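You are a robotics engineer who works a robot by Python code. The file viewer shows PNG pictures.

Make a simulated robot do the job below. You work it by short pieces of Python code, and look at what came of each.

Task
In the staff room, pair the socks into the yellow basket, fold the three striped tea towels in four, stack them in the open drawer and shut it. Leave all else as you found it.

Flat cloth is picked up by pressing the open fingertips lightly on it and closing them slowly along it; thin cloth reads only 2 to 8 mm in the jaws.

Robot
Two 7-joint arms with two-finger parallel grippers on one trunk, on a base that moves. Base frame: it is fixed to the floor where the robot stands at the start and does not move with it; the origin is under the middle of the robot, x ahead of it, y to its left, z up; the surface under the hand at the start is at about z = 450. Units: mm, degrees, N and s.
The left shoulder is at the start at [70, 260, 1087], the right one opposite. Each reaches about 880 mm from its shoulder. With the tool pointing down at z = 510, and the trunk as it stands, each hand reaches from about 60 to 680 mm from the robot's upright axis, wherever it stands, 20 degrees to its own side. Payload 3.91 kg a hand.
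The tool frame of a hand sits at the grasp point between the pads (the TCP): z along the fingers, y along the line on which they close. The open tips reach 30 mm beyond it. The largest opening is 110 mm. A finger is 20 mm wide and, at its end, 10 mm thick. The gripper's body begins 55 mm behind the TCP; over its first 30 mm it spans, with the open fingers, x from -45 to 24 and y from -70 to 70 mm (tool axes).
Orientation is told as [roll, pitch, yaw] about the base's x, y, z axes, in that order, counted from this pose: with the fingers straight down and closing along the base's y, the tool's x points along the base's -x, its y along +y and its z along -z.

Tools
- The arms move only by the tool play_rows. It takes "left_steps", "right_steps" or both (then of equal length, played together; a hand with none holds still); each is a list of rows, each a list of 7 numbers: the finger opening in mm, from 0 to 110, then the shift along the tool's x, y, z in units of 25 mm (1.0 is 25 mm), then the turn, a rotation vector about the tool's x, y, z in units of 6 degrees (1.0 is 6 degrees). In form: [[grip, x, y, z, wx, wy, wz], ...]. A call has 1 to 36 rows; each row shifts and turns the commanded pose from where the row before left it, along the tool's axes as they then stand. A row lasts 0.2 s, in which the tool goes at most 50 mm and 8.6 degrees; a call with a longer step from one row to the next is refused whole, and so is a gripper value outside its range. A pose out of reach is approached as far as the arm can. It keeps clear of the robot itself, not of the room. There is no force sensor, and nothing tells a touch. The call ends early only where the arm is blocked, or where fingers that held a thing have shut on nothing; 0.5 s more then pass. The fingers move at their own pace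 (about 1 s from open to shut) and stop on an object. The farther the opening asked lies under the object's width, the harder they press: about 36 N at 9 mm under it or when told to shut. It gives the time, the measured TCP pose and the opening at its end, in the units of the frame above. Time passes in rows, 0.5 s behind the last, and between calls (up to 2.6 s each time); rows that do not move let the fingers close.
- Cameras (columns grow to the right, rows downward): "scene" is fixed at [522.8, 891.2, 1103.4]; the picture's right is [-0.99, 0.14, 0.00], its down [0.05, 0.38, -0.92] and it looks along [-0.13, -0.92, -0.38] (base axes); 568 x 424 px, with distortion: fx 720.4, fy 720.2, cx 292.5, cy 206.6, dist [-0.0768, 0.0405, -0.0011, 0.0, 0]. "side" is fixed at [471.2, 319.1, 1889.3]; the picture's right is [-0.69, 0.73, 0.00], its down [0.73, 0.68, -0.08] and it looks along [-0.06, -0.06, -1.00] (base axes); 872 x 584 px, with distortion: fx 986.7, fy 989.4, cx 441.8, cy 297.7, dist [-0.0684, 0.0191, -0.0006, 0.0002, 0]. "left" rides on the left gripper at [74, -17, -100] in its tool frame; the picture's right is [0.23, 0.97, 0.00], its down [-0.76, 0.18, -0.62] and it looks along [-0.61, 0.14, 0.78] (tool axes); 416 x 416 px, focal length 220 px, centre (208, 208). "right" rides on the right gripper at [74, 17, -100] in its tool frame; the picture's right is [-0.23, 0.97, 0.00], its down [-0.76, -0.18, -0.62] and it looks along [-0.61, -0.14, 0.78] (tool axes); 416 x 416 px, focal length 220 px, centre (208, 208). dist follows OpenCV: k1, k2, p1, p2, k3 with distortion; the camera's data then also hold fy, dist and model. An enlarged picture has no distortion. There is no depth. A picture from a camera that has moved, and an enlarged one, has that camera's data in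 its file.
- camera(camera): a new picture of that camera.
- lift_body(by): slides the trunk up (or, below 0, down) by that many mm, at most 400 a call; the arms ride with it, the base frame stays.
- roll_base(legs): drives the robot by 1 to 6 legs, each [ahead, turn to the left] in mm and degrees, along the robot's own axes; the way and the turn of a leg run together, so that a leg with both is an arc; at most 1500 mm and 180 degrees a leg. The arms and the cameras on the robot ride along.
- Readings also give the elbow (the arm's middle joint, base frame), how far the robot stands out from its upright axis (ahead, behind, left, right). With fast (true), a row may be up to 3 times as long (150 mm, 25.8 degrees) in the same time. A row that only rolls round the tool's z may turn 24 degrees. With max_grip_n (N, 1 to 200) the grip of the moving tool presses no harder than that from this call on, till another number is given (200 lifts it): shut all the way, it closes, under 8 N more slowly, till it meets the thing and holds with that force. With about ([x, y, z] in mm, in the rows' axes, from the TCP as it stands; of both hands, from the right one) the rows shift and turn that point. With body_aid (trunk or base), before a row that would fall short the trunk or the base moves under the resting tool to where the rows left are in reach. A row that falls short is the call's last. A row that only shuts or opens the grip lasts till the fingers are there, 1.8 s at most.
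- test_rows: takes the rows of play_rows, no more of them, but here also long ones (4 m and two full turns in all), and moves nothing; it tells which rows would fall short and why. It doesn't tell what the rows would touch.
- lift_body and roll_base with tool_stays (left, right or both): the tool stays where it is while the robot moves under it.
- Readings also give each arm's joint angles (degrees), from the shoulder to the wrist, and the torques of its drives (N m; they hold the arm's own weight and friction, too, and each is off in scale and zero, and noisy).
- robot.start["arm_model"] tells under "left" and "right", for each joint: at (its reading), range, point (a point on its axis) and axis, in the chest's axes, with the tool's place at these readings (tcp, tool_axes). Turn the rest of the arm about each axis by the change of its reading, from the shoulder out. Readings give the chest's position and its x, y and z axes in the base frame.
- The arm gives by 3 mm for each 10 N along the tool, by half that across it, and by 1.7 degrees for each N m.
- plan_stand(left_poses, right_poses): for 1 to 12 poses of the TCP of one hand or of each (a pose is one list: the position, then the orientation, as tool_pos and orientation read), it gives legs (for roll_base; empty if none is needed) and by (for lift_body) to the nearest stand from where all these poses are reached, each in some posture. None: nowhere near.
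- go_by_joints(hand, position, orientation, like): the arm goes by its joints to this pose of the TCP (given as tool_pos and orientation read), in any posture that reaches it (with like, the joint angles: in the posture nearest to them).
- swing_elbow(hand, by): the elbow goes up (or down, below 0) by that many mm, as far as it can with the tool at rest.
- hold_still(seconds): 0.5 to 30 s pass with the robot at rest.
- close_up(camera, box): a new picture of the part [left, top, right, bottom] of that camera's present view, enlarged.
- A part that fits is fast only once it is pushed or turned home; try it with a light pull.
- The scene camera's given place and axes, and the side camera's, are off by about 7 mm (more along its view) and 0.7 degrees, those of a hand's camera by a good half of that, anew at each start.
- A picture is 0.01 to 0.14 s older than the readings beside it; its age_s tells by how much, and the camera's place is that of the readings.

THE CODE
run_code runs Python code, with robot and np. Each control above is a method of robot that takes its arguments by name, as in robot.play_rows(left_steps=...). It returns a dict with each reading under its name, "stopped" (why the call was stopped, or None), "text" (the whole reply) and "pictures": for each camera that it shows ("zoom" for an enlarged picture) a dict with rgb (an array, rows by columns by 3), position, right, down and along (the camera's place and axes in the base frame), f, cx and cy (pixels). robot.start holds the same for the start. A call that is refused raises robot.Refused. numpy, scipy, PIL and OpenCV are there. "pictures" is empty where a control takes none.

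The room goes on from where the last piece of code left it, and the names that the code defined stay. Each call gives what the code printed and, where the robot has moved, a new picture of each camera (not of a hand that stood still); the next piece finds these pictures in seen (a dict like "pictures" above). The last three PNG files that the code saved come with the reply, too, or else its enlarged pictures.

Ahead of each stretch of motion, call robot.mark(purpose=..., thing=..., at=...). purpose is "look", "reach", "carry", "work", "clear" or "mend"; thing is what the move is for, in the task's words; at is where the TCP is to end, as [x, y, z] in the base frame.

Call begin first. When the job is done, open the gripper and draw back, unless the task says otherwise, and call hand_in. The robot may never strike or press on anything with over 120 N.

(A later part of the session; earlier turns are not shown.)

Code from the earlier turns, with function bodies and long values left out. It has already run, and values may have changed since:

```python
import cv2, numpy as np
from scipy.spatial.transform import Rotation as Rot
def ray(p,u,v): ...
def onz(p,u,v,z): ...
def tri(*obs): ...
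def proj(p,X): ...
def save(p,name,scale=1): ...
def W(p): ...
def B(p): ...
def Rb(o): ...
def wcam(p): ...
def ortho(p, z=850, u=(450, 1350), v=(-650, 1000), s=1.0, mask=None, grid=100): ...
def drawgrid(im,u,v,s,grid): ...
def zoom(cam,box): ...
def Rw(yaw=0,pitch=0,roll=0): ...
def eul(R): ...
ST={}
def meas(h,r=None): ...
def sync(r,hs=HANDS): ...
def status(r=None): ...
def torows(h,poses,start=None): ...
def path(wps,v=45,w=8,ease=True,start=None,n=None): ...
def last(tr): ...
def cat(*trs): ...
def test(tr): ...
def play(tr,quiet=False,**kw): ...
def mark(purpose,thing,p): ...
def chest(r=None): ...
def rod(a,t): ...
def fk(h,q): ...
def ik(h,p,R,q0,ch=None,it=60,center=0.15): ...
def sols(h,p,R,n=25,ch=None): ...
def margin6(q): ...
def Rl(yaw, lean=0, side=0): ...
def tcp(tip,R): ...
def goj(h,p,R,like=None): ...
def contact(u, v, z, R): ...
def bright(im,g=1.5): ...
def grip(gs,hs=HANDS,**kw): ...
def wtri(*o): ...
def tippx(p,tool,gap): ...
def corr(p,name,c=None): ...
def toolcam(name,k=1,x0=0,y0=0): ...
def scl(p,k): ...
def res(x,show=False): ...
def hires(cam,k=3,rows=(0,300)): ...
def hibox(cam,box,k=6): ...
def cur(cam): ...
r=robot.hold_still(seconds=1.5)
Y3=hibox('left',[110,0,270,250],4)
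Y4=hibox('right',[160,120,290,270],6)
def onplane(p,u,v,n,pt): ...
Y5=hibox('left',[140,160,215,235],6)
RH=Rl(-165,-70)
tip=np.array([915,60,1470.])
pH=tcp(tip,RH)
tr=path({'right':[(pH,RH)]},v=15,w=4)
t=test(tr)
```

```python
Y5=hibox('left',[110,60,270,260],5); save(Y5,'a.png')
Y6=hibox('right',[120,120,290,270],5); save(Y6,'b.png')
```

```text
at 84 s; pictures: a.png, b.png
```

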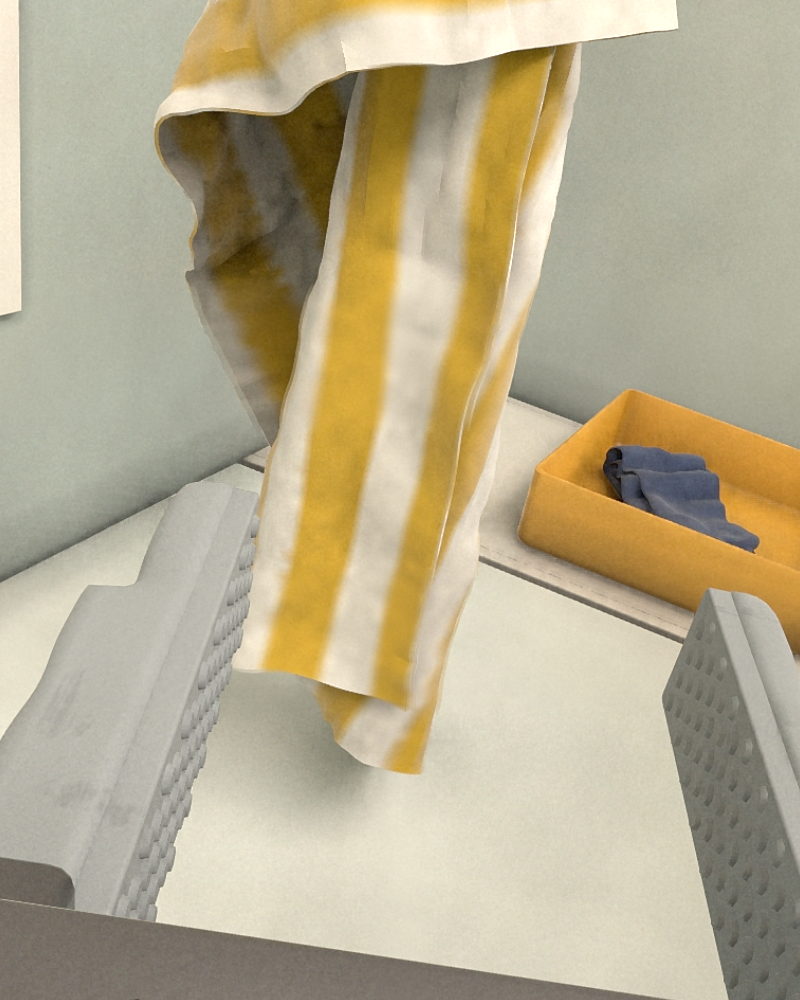

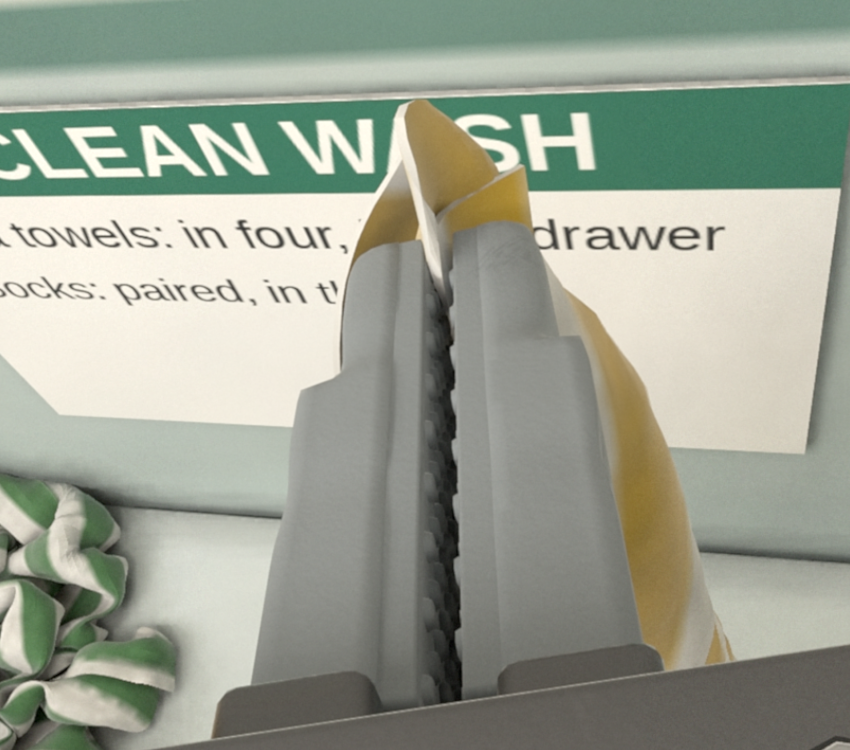

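```python
for z in (930,950,970): print(z,W(onz(Y5,408,709,z)))
RLp=Rl(-205,-78); pLp=np.array([775,150,965.])
tr=path({'left':[([760,270,1040],Rl(-228,-85),50),(pLp,RLp,50)]},v=35)
t=test(tr)
if 'every row' in t['text']:
    mark('reach','yellow tea towel (second corner)',pLp); play(tr)
    Y7=hires('left',3); save(Y7,'a.png')
```

```text
930 [881.7  74.  930. ]
950 [873.3 101.8 950. ]
970 [864.8 129.6 970. ]
TEST n=9: every row is in reach
left pos [774.  151.4 964.2] ypr [156.   78.    0.5] gap 50.4 err [-1.   1.4 -0.8] q [15.2, 19.0, -95.0, 107.3, 67.6, -23.6, -172.0]
right pos [ 887.3   53.8 1480.5] ypr [-164.3   69.9    0.6] gap 2.1 err [-0.5  1.1  0.2] q [146.4, 19.0, -104.5, 134.2, -70.7, -27.2, 14.3]
t 87.7 stopped None
at 88 s; pictures: scene, left, side, a.png
```

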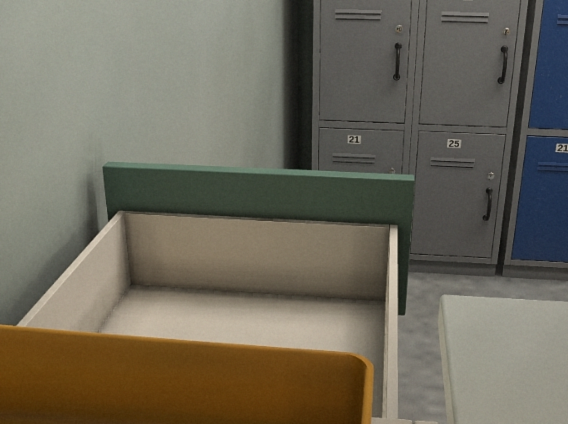

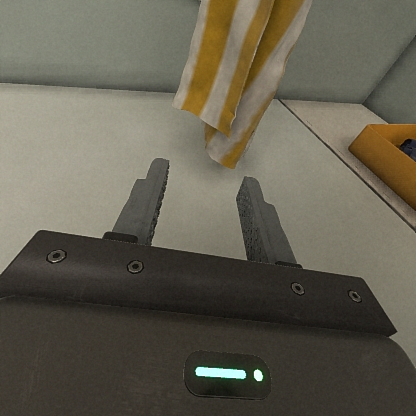

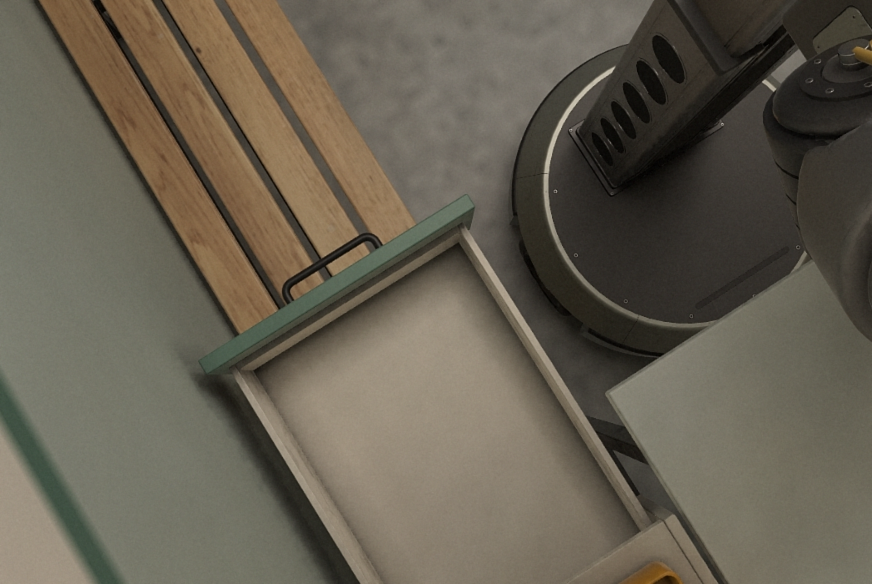

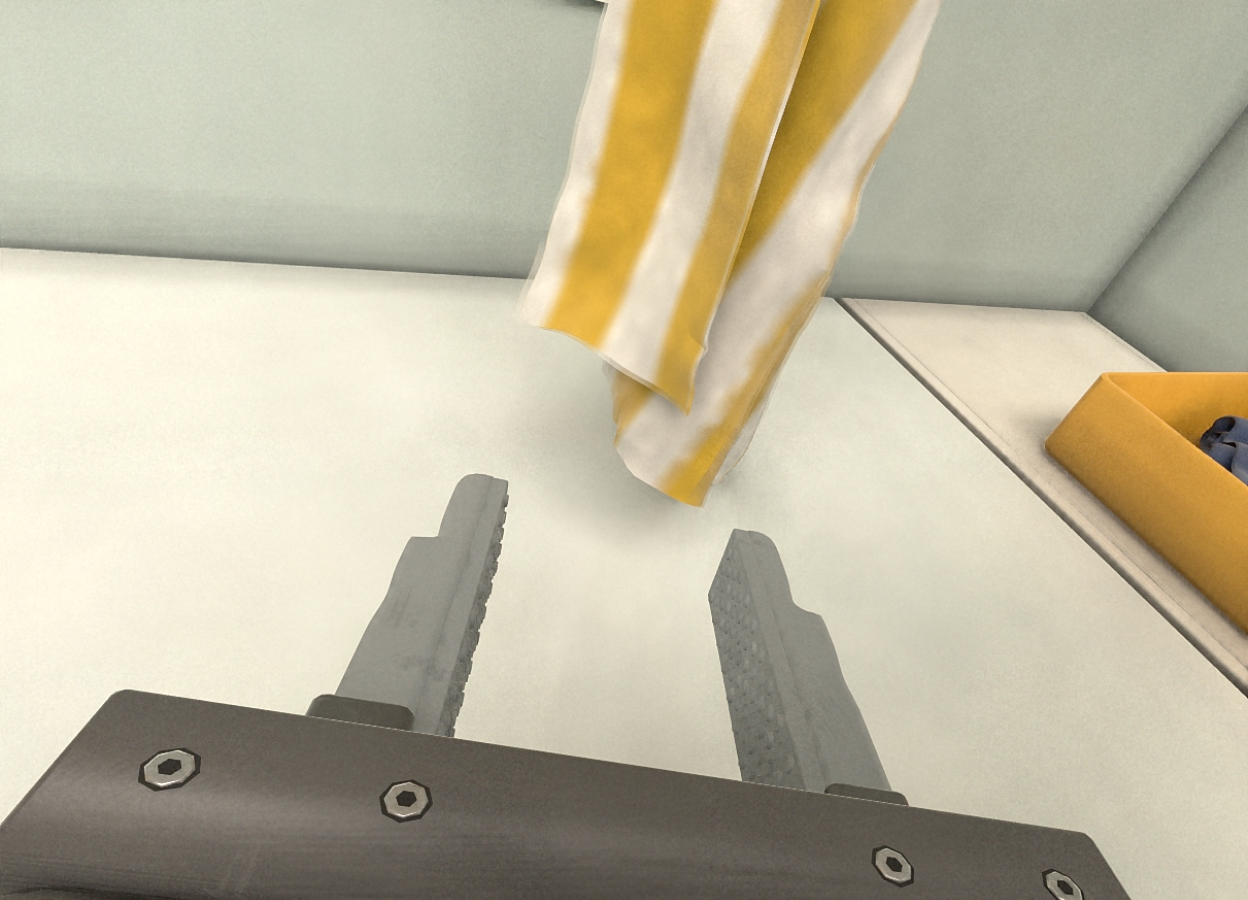

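```python
for a,b in (((408,709),(689,413)),((375,694),(656,389)),((318,675),(599,349)),((263,670),(543,326)),((421,773),(702,505)),((384,768),(661,487)),((336,738),(616,445)),((418,660),(704,349))):
    print(wtri((Y5,*a),(Y7,*b)))
print(ST['r']['left_elbow'],W(ST['r']['left_elbow']))
```

```text
(array([882.7,  71.1, 930.6]), [2.2, 2.2])
(array([896.6,  78. , 933.4]), [0.2, 0.2])
(array([918. ,  92.7, 938.5]), [2.1, 2.1])
(array([935.8, 108.2, 938.7]), [3.8, 3.8])
(array([874.4,  55.1, 889.8]), [3.7, 3.7])
(array([888.7,  66.9, 890.5]), [1.7, 1.7])
(array([909.2,  79.9, 901. ]), [2.2, 2.2])
(array([882.5,  74. , 956.9]), [1.2, 1.2])
[-340.0, 654.0, 1031.0] [ 547.2  493.9 1031. ]
at 88 s; pictures: none, as the robot has not moved
```

```python
o,d=ray(wcam(Y5),678,30)
for t_ in (300,330,360,390): p=o+d*t_; print(p,np.linalg.norm(p-tip))
def Rdir(az,el,roll=0):
    # tool points to azimuth az, elevation el (deg; <0 down); roll 0: camera on top; roll>0: camera turns to the right (seen from behind)
    return Rl(az-180,-(90+el))@Rot.from_euler('z',roll,degrees=True).as_matrix()
print(Rdir(0,0),Rdir(0,0,90)[:,0])
def track(h,tr,q=None):
    q=np.array(q if q is not None else ST['r'][h+'_joint angles']); out=[]
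    for p,R,g in tr[h]:
        q,e,m,el=ik(h,p,R,q,it=14); out.append((q,e,m,el))
    return out
for az in (-30,-10):
  for p in ([760,130,1150],[835,95,1170]):
    print(az,p)
    for s_ in sols('left',p,Rdir(az,5),n=15): print('   ',s_[0],round(s_[1]),s_[2])
```

```text
[ 831.6  160.4 1196.4] 303.1581809025129
[ 838.1  131.2 1195.7] 293.60869778918715
[ 844.7  101.9 1195. ] 286.89240524420256
[ 851.2   72.6 1194.4] 283.2109407423116
[[ 0.  0.  1.]
 [ 0. -1.  0.]
 [ 1.  0. -0.]] [ 0. -1.  0.]
-30 [760, 130, 1150]
-30 [835, 95, 1170]
-10 [760, 130, 1150]
-10 [835, 95, 1170]
at 88 s; pictures: none, as the robot has not moved
```

```python
RLp=Rdir(-25,0,-180); pLp=np.array([765,150,1150.])
tr=path({'left':[([765,165,1050],Rdir(-25,-6,-90),50),(pLp,RLp,50)]},v=35)
t=test(tr); o=track('left',tr); print(o[-1])
```

```text
TEST n=24: every row is in reach
(array([ -6.2,   8.5, -62.5, 136. ,  43.4, -26.5, -24.9]), np.float64(2.44802565233913e-13), np.float64(7.973003290230196), array([ 427.2,  429. , 1008.5]))
at 88 s; pictures: scene, side
```

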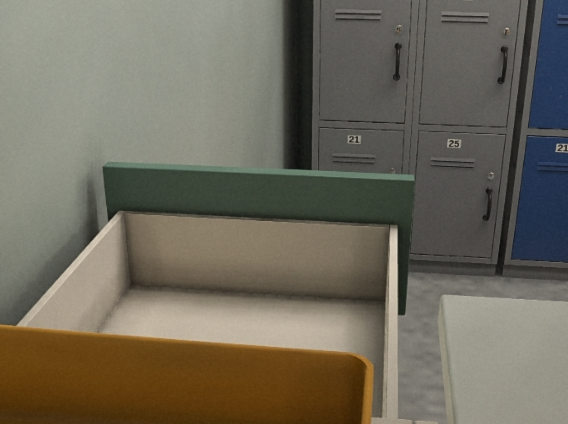

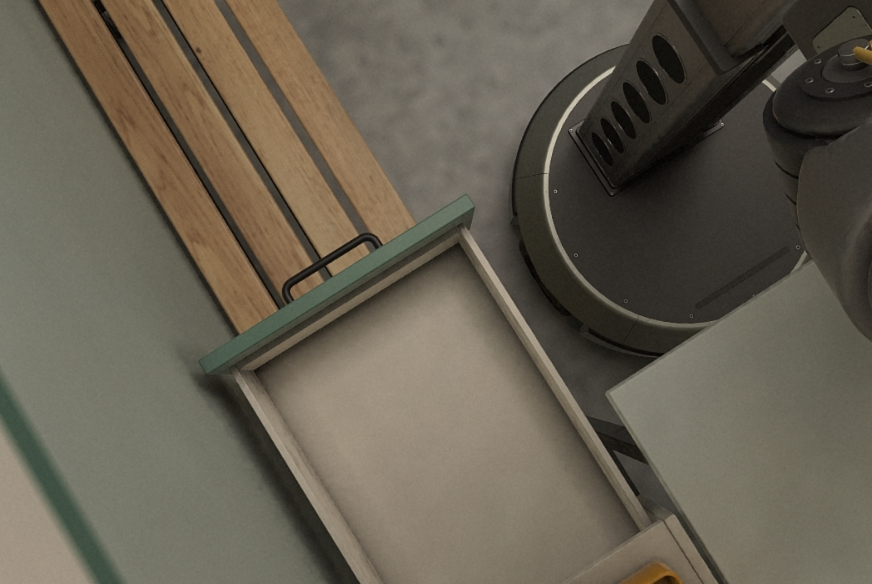

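```python
mark('reach','yellow tea towel (second corner)',pLp); play(tr)
Y8=hires('left',3); save(Y8['rgb'],'a.png')
```

```text
left pos [ 765.2  151.3 1149.4] ypr [ 27.5 -89.7 -52.4] gap 50.4 err [ 0.2  1.3 -0.6] q [9.8, 13.4, -83.6, 136.6, 68.6, -25.5, -26.2]
right pos [ 887.1   52.7 1480.5] ypr [-164.4   69.9    0.5] gap 2.1 err [-0.7 -0.   0.2] q [146.5, 19.1, -104.5, 134.2, -70.7, -27.2, 14.2]
t 93.7 stopped None
at 94 s; pictures: scene, left, side, a.png
```

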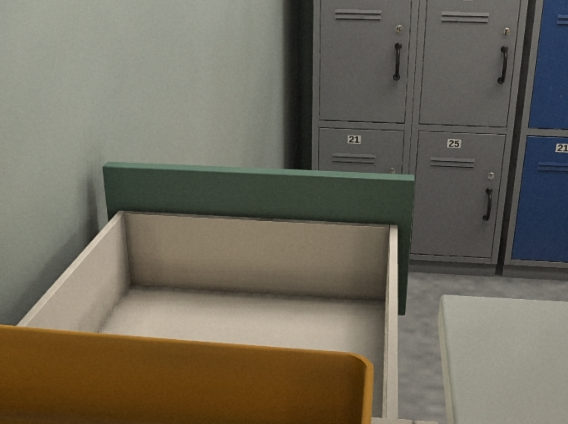

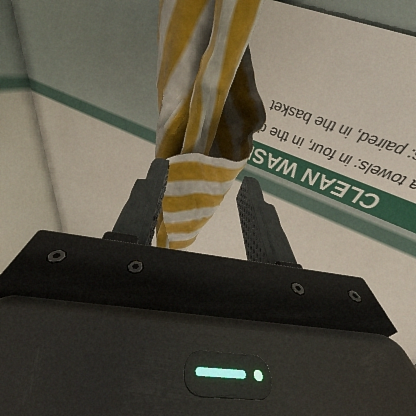

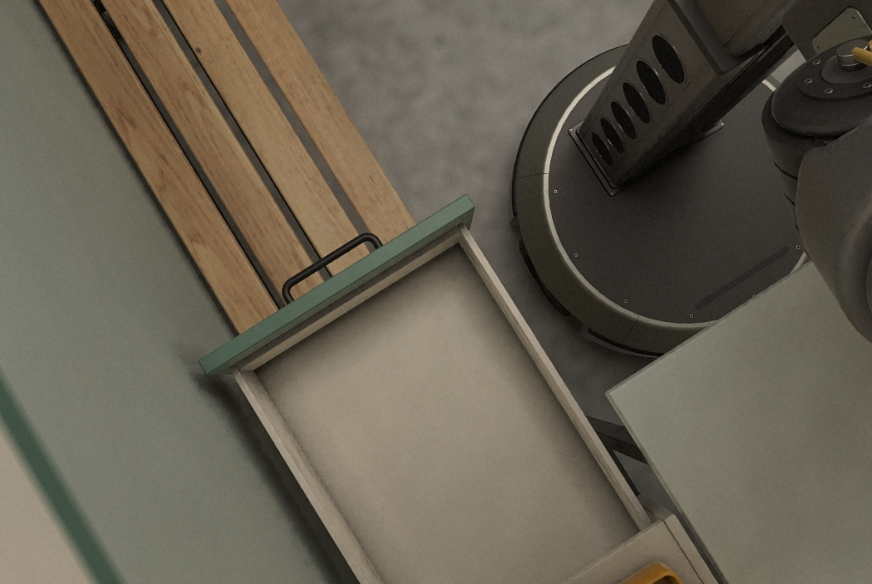

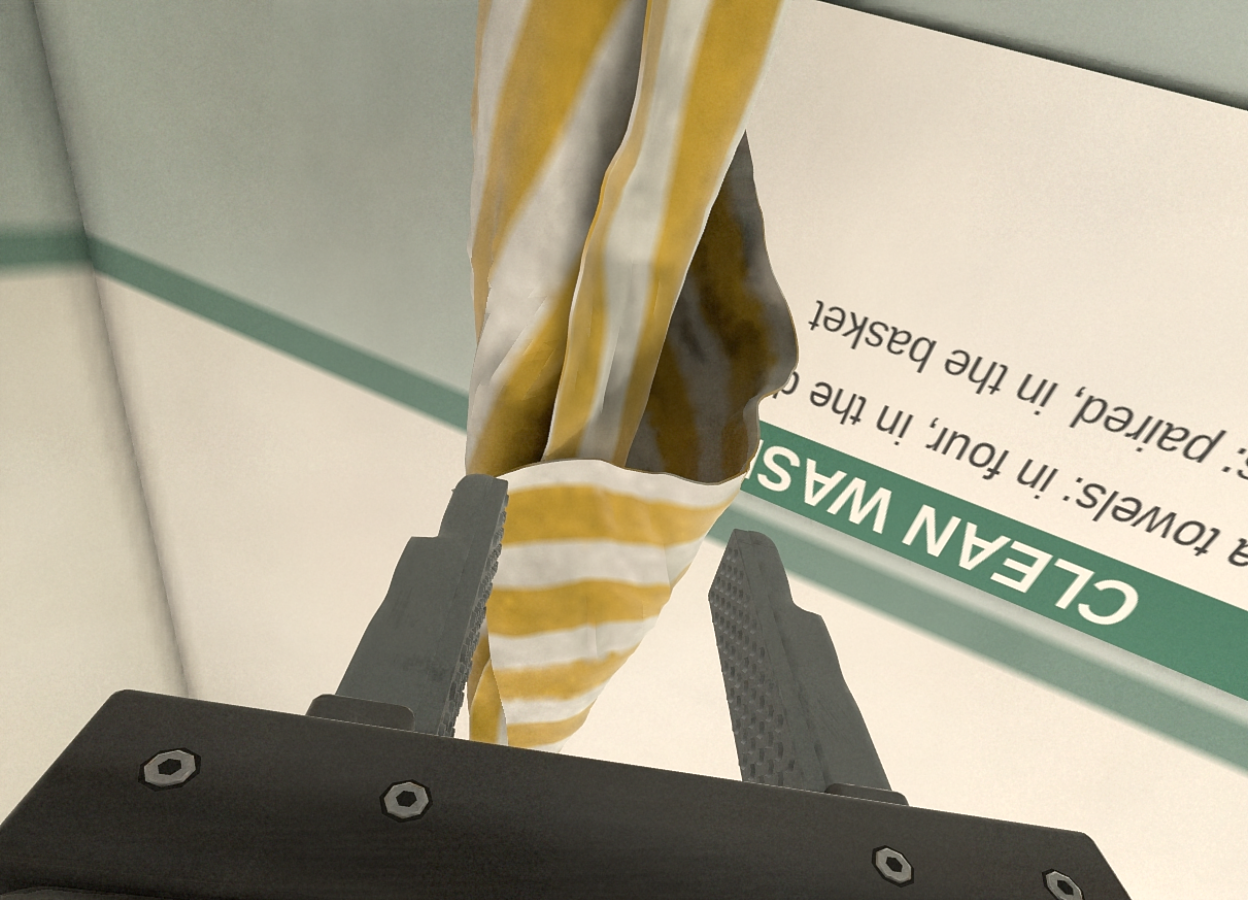

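```python
print(wtri((Y5,678,30),(Y8,452,490)))
def curvetri(pa,A,pb,Bc):
    """for each pixel of A in picture pa, the best match on polyline Bc in picture pb"""
    Bc=np.array(Bc,float); s=np.linspace(0,len(Bc)-1,40*len(Bc)); BB=np.stack([np.interp(s,np.arange(len(Bc)),Bc[:,i]) for i in (0,1)],1)
    for a in A:
        rs=[wtri((pa,*a),(pb,*b)) for b in BB]; i=int(np.argmin([x[1][0] for x in rs])); print(a,BB[i],rs[i])
curvetri(Y5,[(678,30),(600,42),(500,55),(400,68),(345,72),(290,110),(200,112)],Y8,[(440,497),(500,477),(540,463),(600,459),(630,470),(720,484),(745,470),(758,405)])
```

```text
(array([ 854.9,   52.4, 1194.8]), [1.1, 1.1])
(678, 30) [462.4 489.5] (array([ 854.8,   56.2, 1194. ]), [0.0, 0.0])
(600, 42) [525.8 468. ] (array([ 873.9,   70.5, 1185.5]), [0.0, 0.0])
(500, 55) [635.4 470.8] (array([ 891.2,  107.4, 1177. ]), [0.0, 0.0])
(400, 68) [733.8 476.3] (array([ 905.5,  141.4, 1169.8]), [0.0, 0.0])
(345, 72) [748.6 452.1] (array([ 921.2,  141.2, 1164.7]), [0.0, 0.0])
(290, 110) [758. 405.] (array([ 938.9,  135.8, 1151. ]), [0.5, 0.5])
(200, 112) [758. 405.] (array([ 963.5,  135.5, 1150.3]), [8.6, 8.6])
at 94 s; pictures: none, as the robot has not moved
```

```python
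cW=np.array([855,53.5,1195.])
def rz(a): return Rot.from_euler('z',a,degrees=True).as_matrix()
for da,dv in ((0,0),(-20,0),(-35,0),(-20,60),(-35,60)):
    R2=rz(da)@RH; tip2=tip+[20,dv,0]
    q,e,m,el=ik('right',tcp(tip2,R2),R2,ST['r']['right_joint angles'])
    c2=tip2+rz(da)@(cW-tip); o=[]
    for az in (-10,5,20):
        Rg=Rdir(az,10,-180); ql,el_,ml,_=ik('left',c2+[0,0,12],Rg,ST['r']['left_joint angles']); o.append((az,round(el_),round(ml)))
    print(da,dv,'right',round(e),round(m),q,'corner',c2,o)
```

```text
0 0 right 0 14 [ 143.5   20.2 -104.5  130.4  -69.4  -28.6    8.9] corner [ 875.    53.5 1195. ] [(-10, 0, 9), (5, 8, 0), (20, 94, 0)]
-20 0 right 0 8 [ 153.9    0.  -115.5  123.8  -75.7  -16.5   34.9] corner [ 876.4   74.4 1195. ] [(-10, 0, 12), (5, 0, 1), (20, 67, 0)]
-35 0 right 0 5 [ 156.5  -11.6 -120.1  114.   -79.    -3.2   42.3] corner [ 882.1   89.1 1195. ] [(-10, 0, 14), (5, 0, 3), (20, 50, 0)]
-20 60 right 0 8 [ 153.6   -8.2 -113.4  115.2  -76.   -12.6   34.9] corner [ 876.4  134.4 1195. ] [(-10, 0, 19), (5, 0, 8), (20, 10, 0)]
-35 60 right 0 4 [ 155.9  -19.2 -118.1  103.6  -80.     1.1   39.5] corner [ 882.1  149.1 1195. ] [(-10, 0, 21), (5, 0, 10), (20, 2, 0)]
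at 94 s; pictures: none, as the robot has not moved
```

```python
R2=rz(-20)@RH; tip2=tip+[20,50,0]; c2=tip2+rz(-20)@(cW-tip); print(c2)
Rg=Rdir(0,10,-180); pre=c2+[0,6,12]-Rg[:,2]*75
tr=path({'right':[(tcp(tip2,R2),R2)],'left':[(pre,Rg,44)]},v=8,w=3)
t=test(tr)
if 'every row' in t['text']:
    mark('reach','yellow tea towel (second corner)',pre); play(tr); ST['r']=robot.hold_still(seconds=2.5)
    Y9=hibox('left',[120,80,300,260],4); im=Y9['rgb'].copy()
    u,v=proj(wcam(Y9),c2)[0][0]; cv2.drawMarker(im,(int(u),int(v)),(255,0,0),cv2.MARKER_CROSS,14,1); save(im,'a.png'); print(u,v)
```

```text
[ 876.4  124.4 1195. ]
TEST n=10: every row is in reach
left pos [ 802.7  131.9 1193.2] ypr [ 179.5  -80.3 -179.5] gap 44.4 err [ 0.1  1.5 -0.8] q [9.4, -6.6, -79.1, 121.4, 80.6, -5.3, -37.4]
right pos [ 906.   112.1 1480.3] ypr [174.8  70.2  -0.3] gap 2.1 err [-0.9 -0.4  0. ] q [154.2, -7.0, -114.2, 117.2, -75.3, -13.4, 35.6]
t 96.7 stopped None
321.48737556742805 241.48742727588274
at 100 s; pictures: scene, right, left, side, a.png
```

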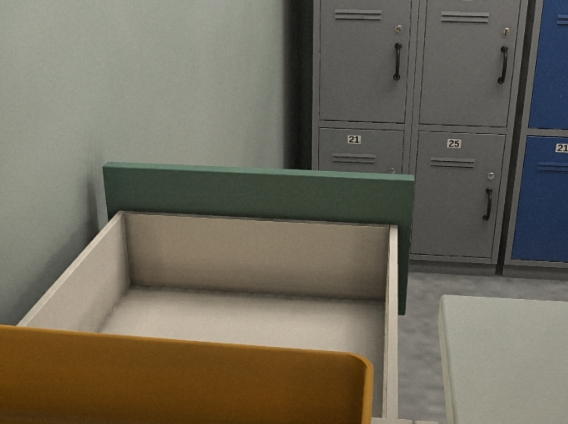

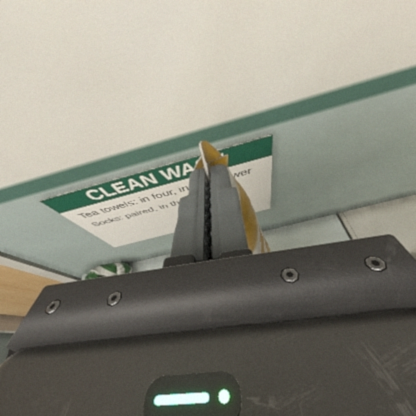

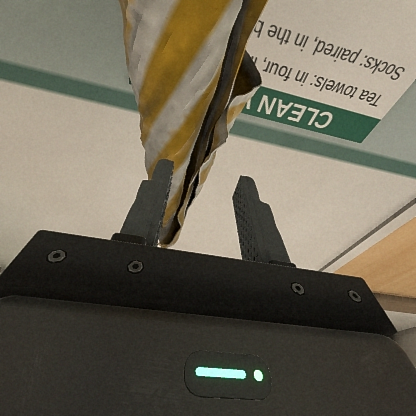

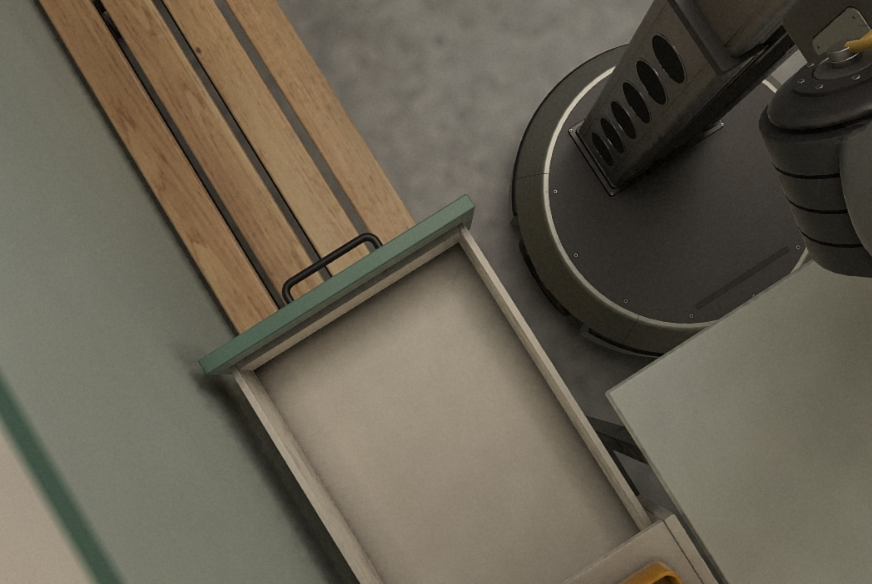

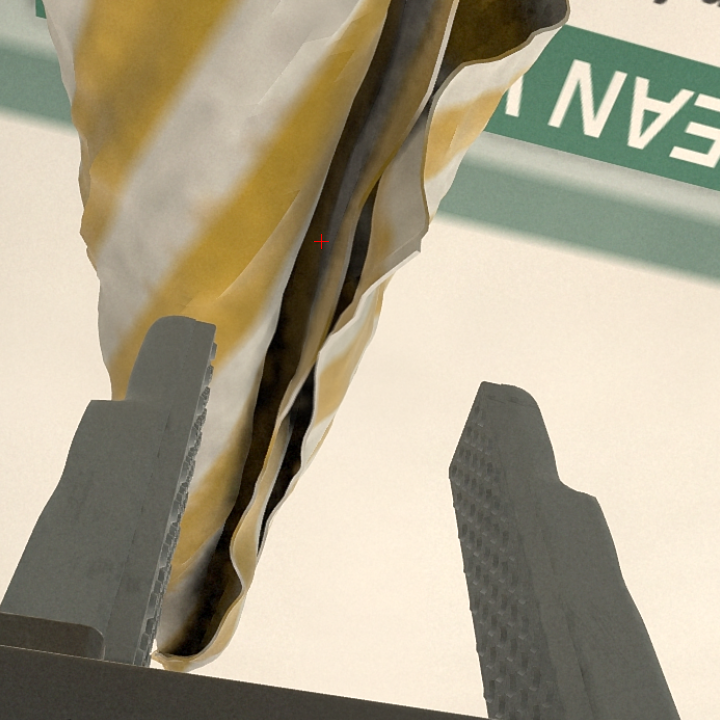

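```python
ims=[]
for i in range(3):
    z=corr(zoom('left',[165,90,265,190]),'left'); ims.append(bright(z['rgb']))
save(np.hstack(ims),'a.png')
print(W(onz(Y9,420,248,1195)),W(onz(Y9,428,110,1177)))
```

```text
[ 882.8  145.4 1195. ] [ 907.5  142.2 1177. ]
at 100 s; pictures: a.png
```

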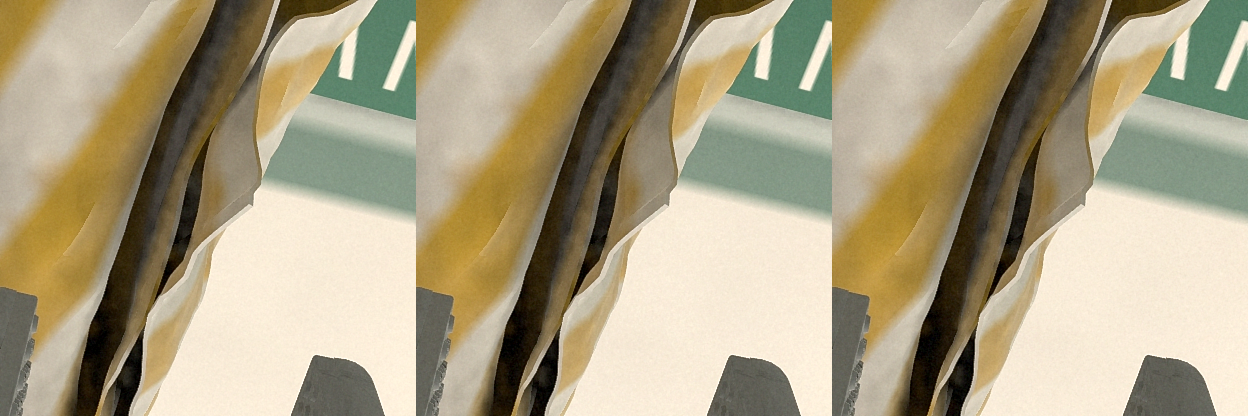

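```python
gp=np.array([881,147,1205.])
tr=path({'left':[(gp-Rg[:,2]*45,Rg,30),(gp,Rg,30)]},v=[15,12])
t=test(tr)
if 'every row' in t['text']:
    mark('reach','yellow tea towel (second corner)',gp); play(tr)
    z1=hibox('left',[140,90,280,230],4); save(z1,'a.png')
```

```text
TEST n=8: every row is in reach
left pos [ 881.   148.8 1204.4] ypr [-180.   -80.3 -179.6] gap 30.4 err [ 0.   1.8 -0.6] q [14.0, -6.4, -65.3, 116.2, 70.2, -14.0, -31.1]
right pos [ 906.   112.5 1480.3] ypr [174.9  70.2  -0.3] gap 2.1 err [-0.9  0.   0. ] q [154.2, -7.0, -114.2, 117.3, -75.3, -13.4, 35.6]
t 102.3 stopped None
at 103 s; pictures: scene, left, side, a.png
```

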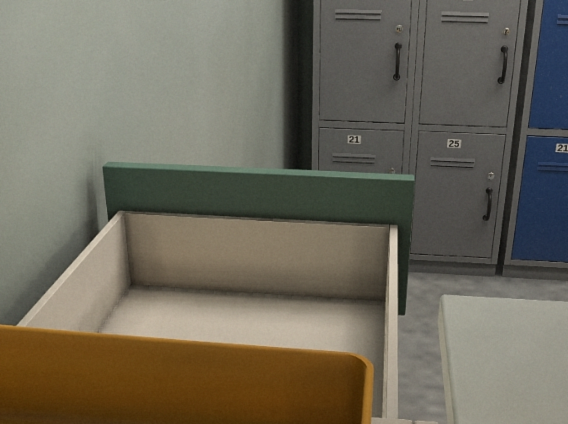

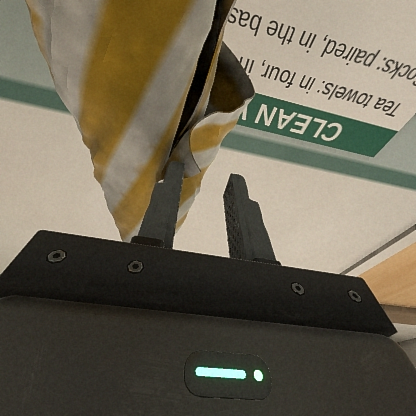

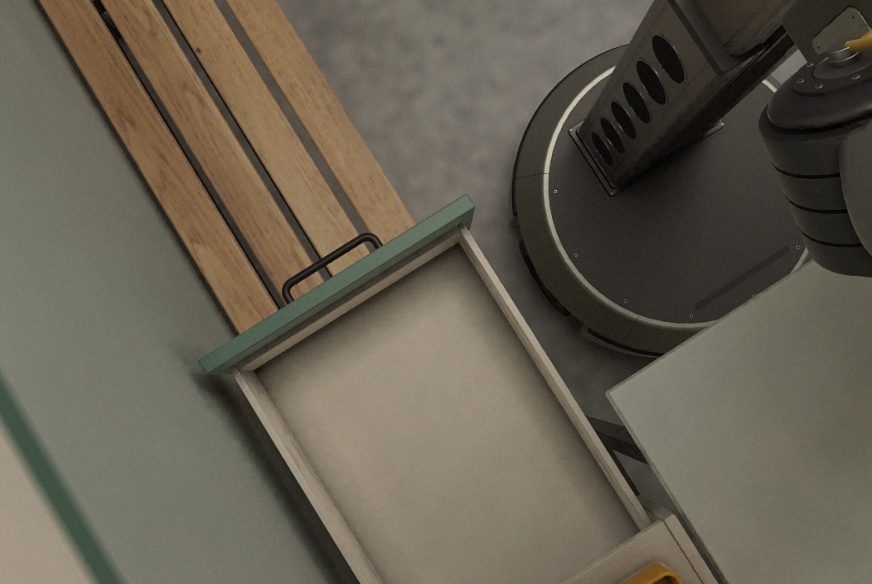

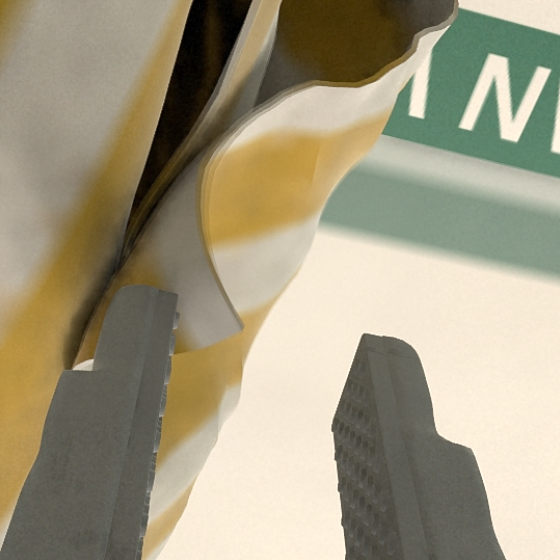

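```python
gp2=np.array([852,137,1195.])
mark('mend','yellow tea towel (second corner)',gp2)
play(path({'left':[(gp2,Rg,36)]},v=10)); ST['r']=robot.hold_still(seconds=2)
z2=hibox('left',[140,80,280,220],5); save(z2,'a.png')
```

```text
left pos [ 852.4  138.7 1194.6] ypr [-179.9  -80.3 -179.6] gap 36.4 err [ 0.4  1.7 -0.4] q [11.4, -6.8, -69.7, 117.0, 73.2, -10.1, -32.6]
right pos [ 905.9  112.3 1480.2] ypr [174.9  70.2  -0.3] gap 2.1 err [-1.1 -0.2 -0.1] q [154.2, -7.0, -114.2, 117.3, -75.3, -13.4, 35.6]
t 103.9 stopped None
at 106 s; pictures: scene, left, side, a.png
```

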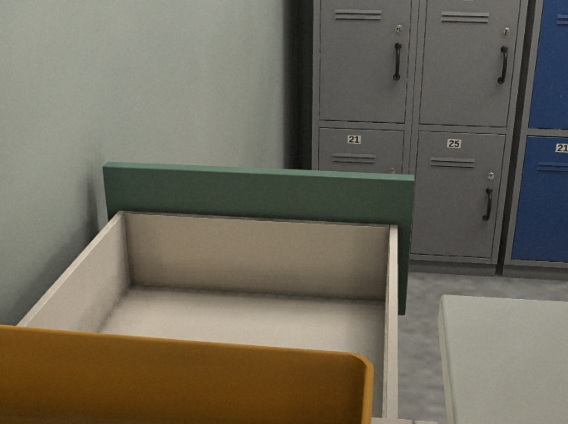

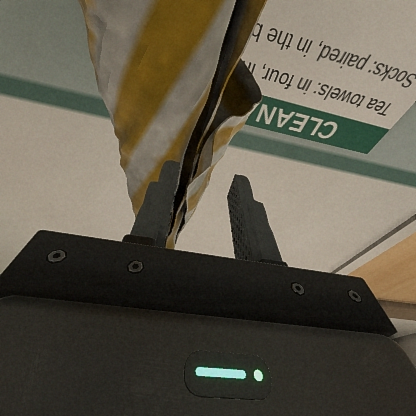

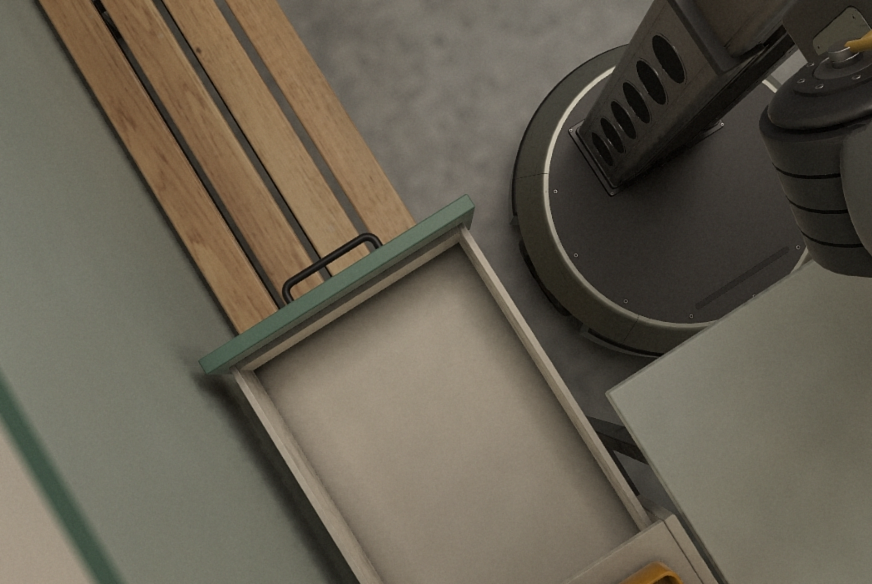

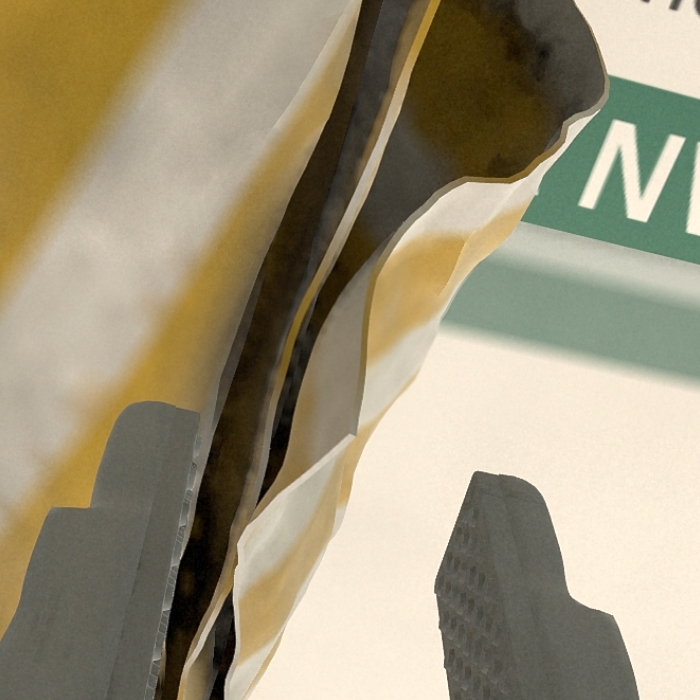

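```python
print(wtri((Y9,420,248),(z2,356,436)), W(onz(z2,356,436,1195)))
t_,R_=meas('left')
def intool(X,h='left'):
    t_,R_=meas(h); return R_.T@(np.array(X)-t_)
for a,b in (((420,248),(356,436)),((322,350),(243,532)),((427,112),(372,272)),((465,62),(462,180)),((355,205),(300,325))):
    X,e=wtri((Y9,*a),(z2,*b)); print(X,e,intool(X))
```

```text
(array([ 913.1,  147.9, 1211.4]), [3.4, 3.4]) [ 892.3  140.8 1195. ]
[ 913.1  147.9 1211.4] [3.4, 3.4] [-6.6  8.6 62.6]
[ 979.8  138.4 1299. ] [3.3, 3.3] [-81.6  -1.5 143.1]
[ 897.5  138.9 1173.1] [1.7, 1.7] [28.6 -0.1 40.7]
[ 939.5  152.7 1176.7] [0.4, 0.4] [32.1 13.3 82.8]
[1048.9  144.8 1277.3] [2.0, 2.0] [-48.7   4.3 207.6]
at 106 s; pictures: none, as the robot has not moved
```

```python
gp3=gp2+Rg[:,2]*34+[0,0,2]
mark('reach','yellow tea towel (second corner)',gp3)
play(path({'left':[(gp3,Rg,36)]},v=10))
z3=hibox('left',[140,100,280,240],5); save(z3,'a.png')
```

```text
left pos [ 886.1  138.9 1201.9] ypr [ 179.9  -80.3 -179.5] gap 36.4 err [ 0.6  1.9 -1. ] q [16.7, -6.6, -67.8, 113.3, 73.4, -14.4, -29.2]
right pos [ 905.9  112.4 1480.2] ypr [174.9  70.2  -0.3] gap 2.1 err [-1.  -0.1 -0.1] q [154.2, -7.1, -114.2, 117.3, -75.3, -13.5, 35.7]
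t 107.7 stopped None
at 108 s; pictures: scene, left, side, a.png
```

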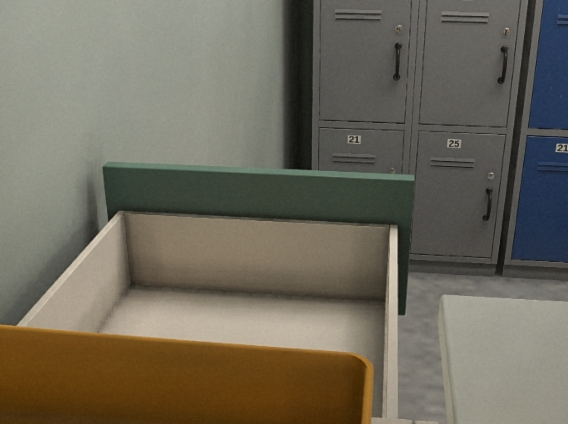

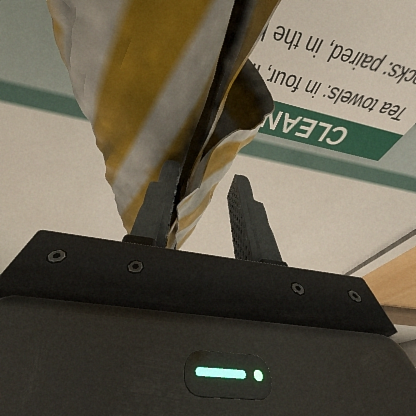

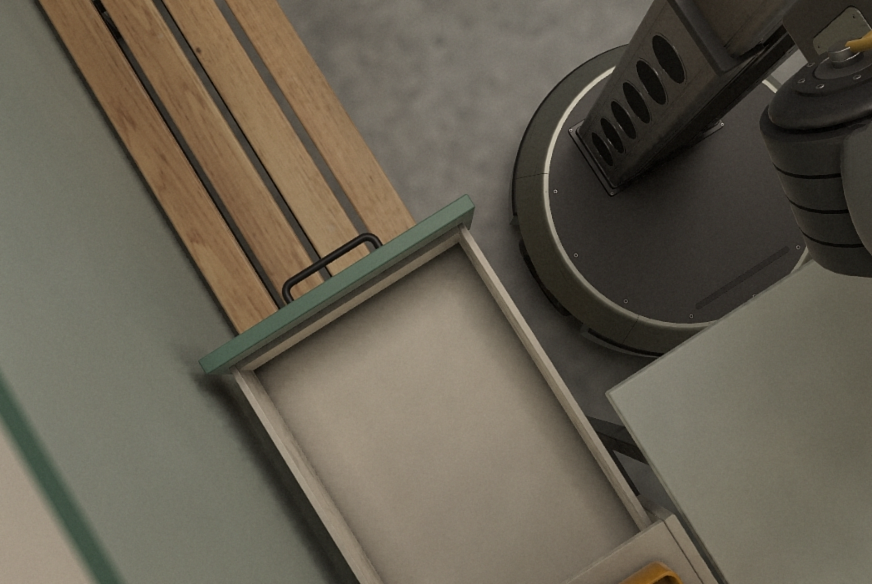

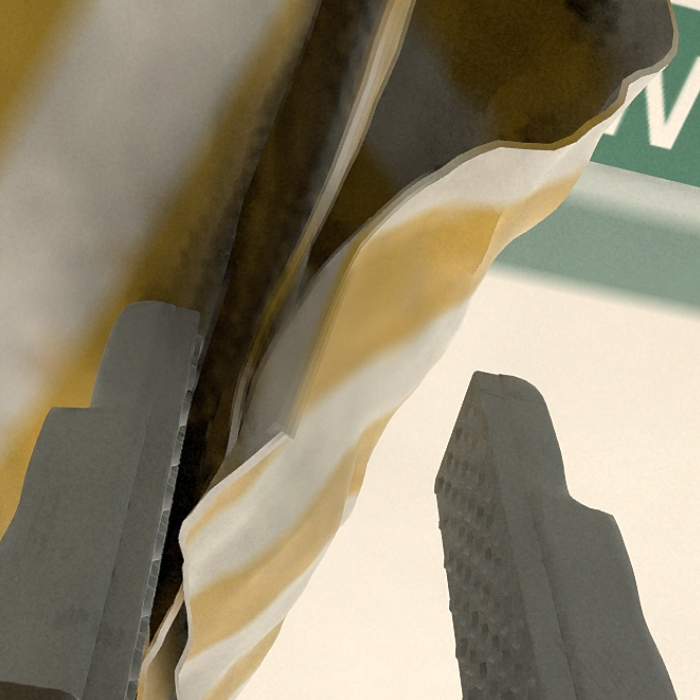

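```python
z4=hibox('left',[140,100,280,240],5); save(z4,'a.png')
X,e=wtri((z3,293,436),(z2,356,436)); print(X,e,intool(X))
for z in (1190,1195,1200,1205): print(z,intool(W(onz(z3,293,436,z))))
```

```text
[ 880.3  134.3 1184.1] [4.4, 4.4] [16.6 -4.5 -8.8]
1190 [12.3 -7.7  1. ]
1195 [ 8.2 -7.   7.2]
1200 [ 4.2 -6.2 13.5]
1205 [ 0.2 -5.5 19.8]
at 109 s; pictures: a.png
```

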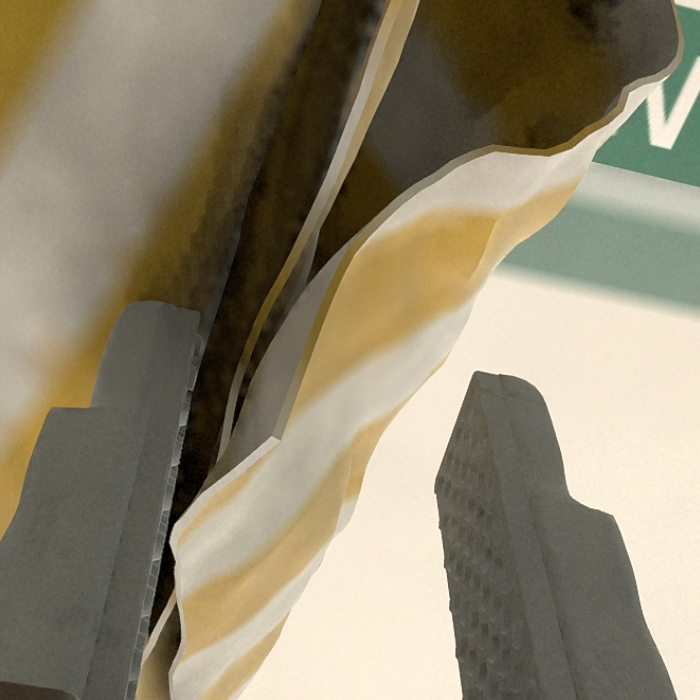

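```python
mark('work','yellow tea towel (grip second corner)',gp3)
grip([0],['left'])
z4=hibox('left',[140,100,280,240],5); save(z4,'a.png')
```

```text
left pos [ 886.3  139.  1202.7] ypr [ 179.9  -80.3 -179.4] gap 2.1 err [ 0.8  2.  -0.2] q [16.7, -6.6, -67.7, 113.4, 73.4, -14.5, -29.3]
right pos [ 906.   112.4 1480.2] ypr [174.9  70.2  -0.3] gap 2.1 err [-0.9 -0.  -0.1] q [154.2, -7.1, -114.2, 117.3, -75.3, -13.5, 35.7]
t 110.1 stopped None
at 110 s; pictures: scene, left, side, a.png
```

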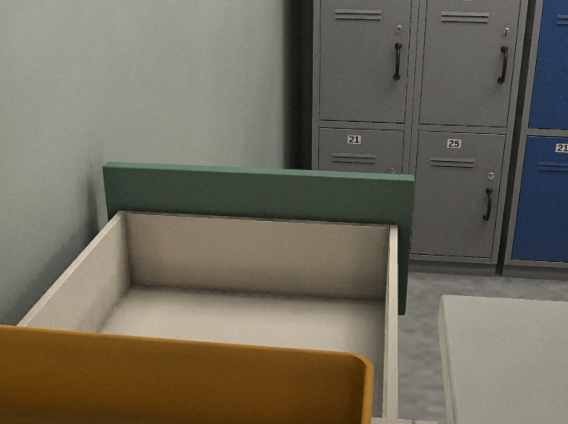

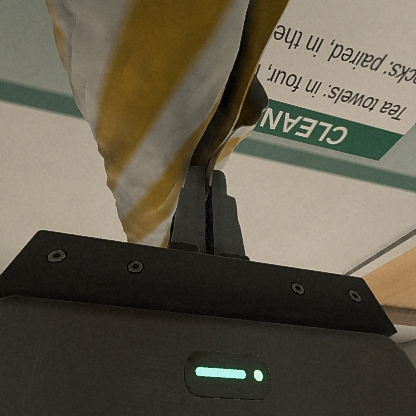

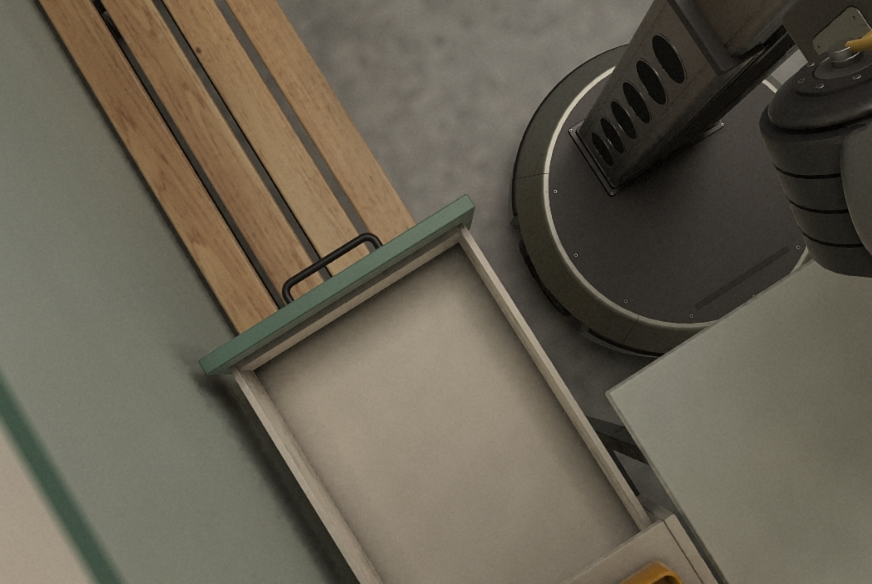

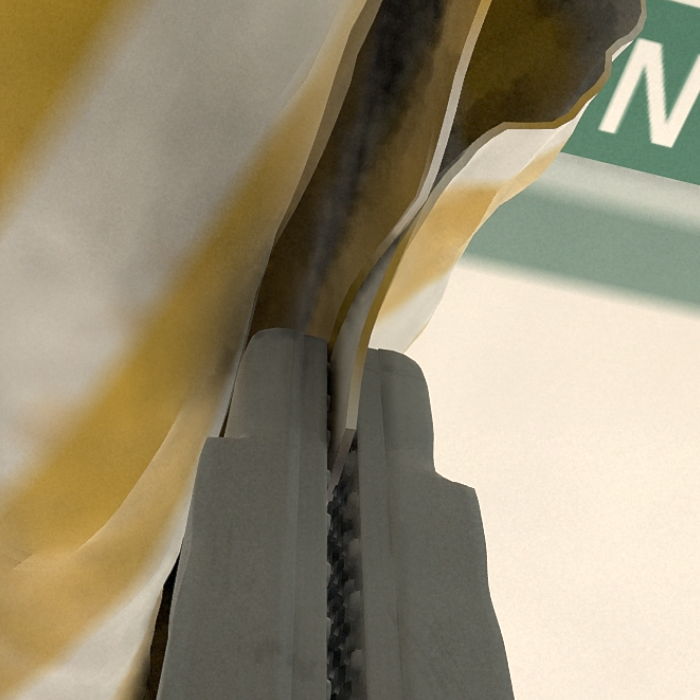

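```python
Rg2=Rdir(-8,6,-165); p2=gp3+[-20,65,15]
mark('work','yellow tea towel (spread)',p2)
play(path({'left':[(p2,Rg2,0)]},v=20))
z4=hibox('left',[60,0,300,240],3); save(z4,'a.png')
```

```text
left pos [ 866.1  204.3 1216.8] ypr [-119.6  -73.9  112.8] gap 2.1 err [ 0.6  2.3 -1.1] q [13.9, 4.2, -63.4, 132.5, 67.8, -28.1, -47.9]
right pos [ 906.1  112.4 1480.2] ypr [174.9  70.2  -0.3] gap 2.1 err [-0.8 -0.  -0.1] q [154.3, -7.0, -114.2, 117.2, -75.3, -13.4, 35.6]
t 111.9 stopped None
at 112 s; pictures: scene, left, side, a.png
```

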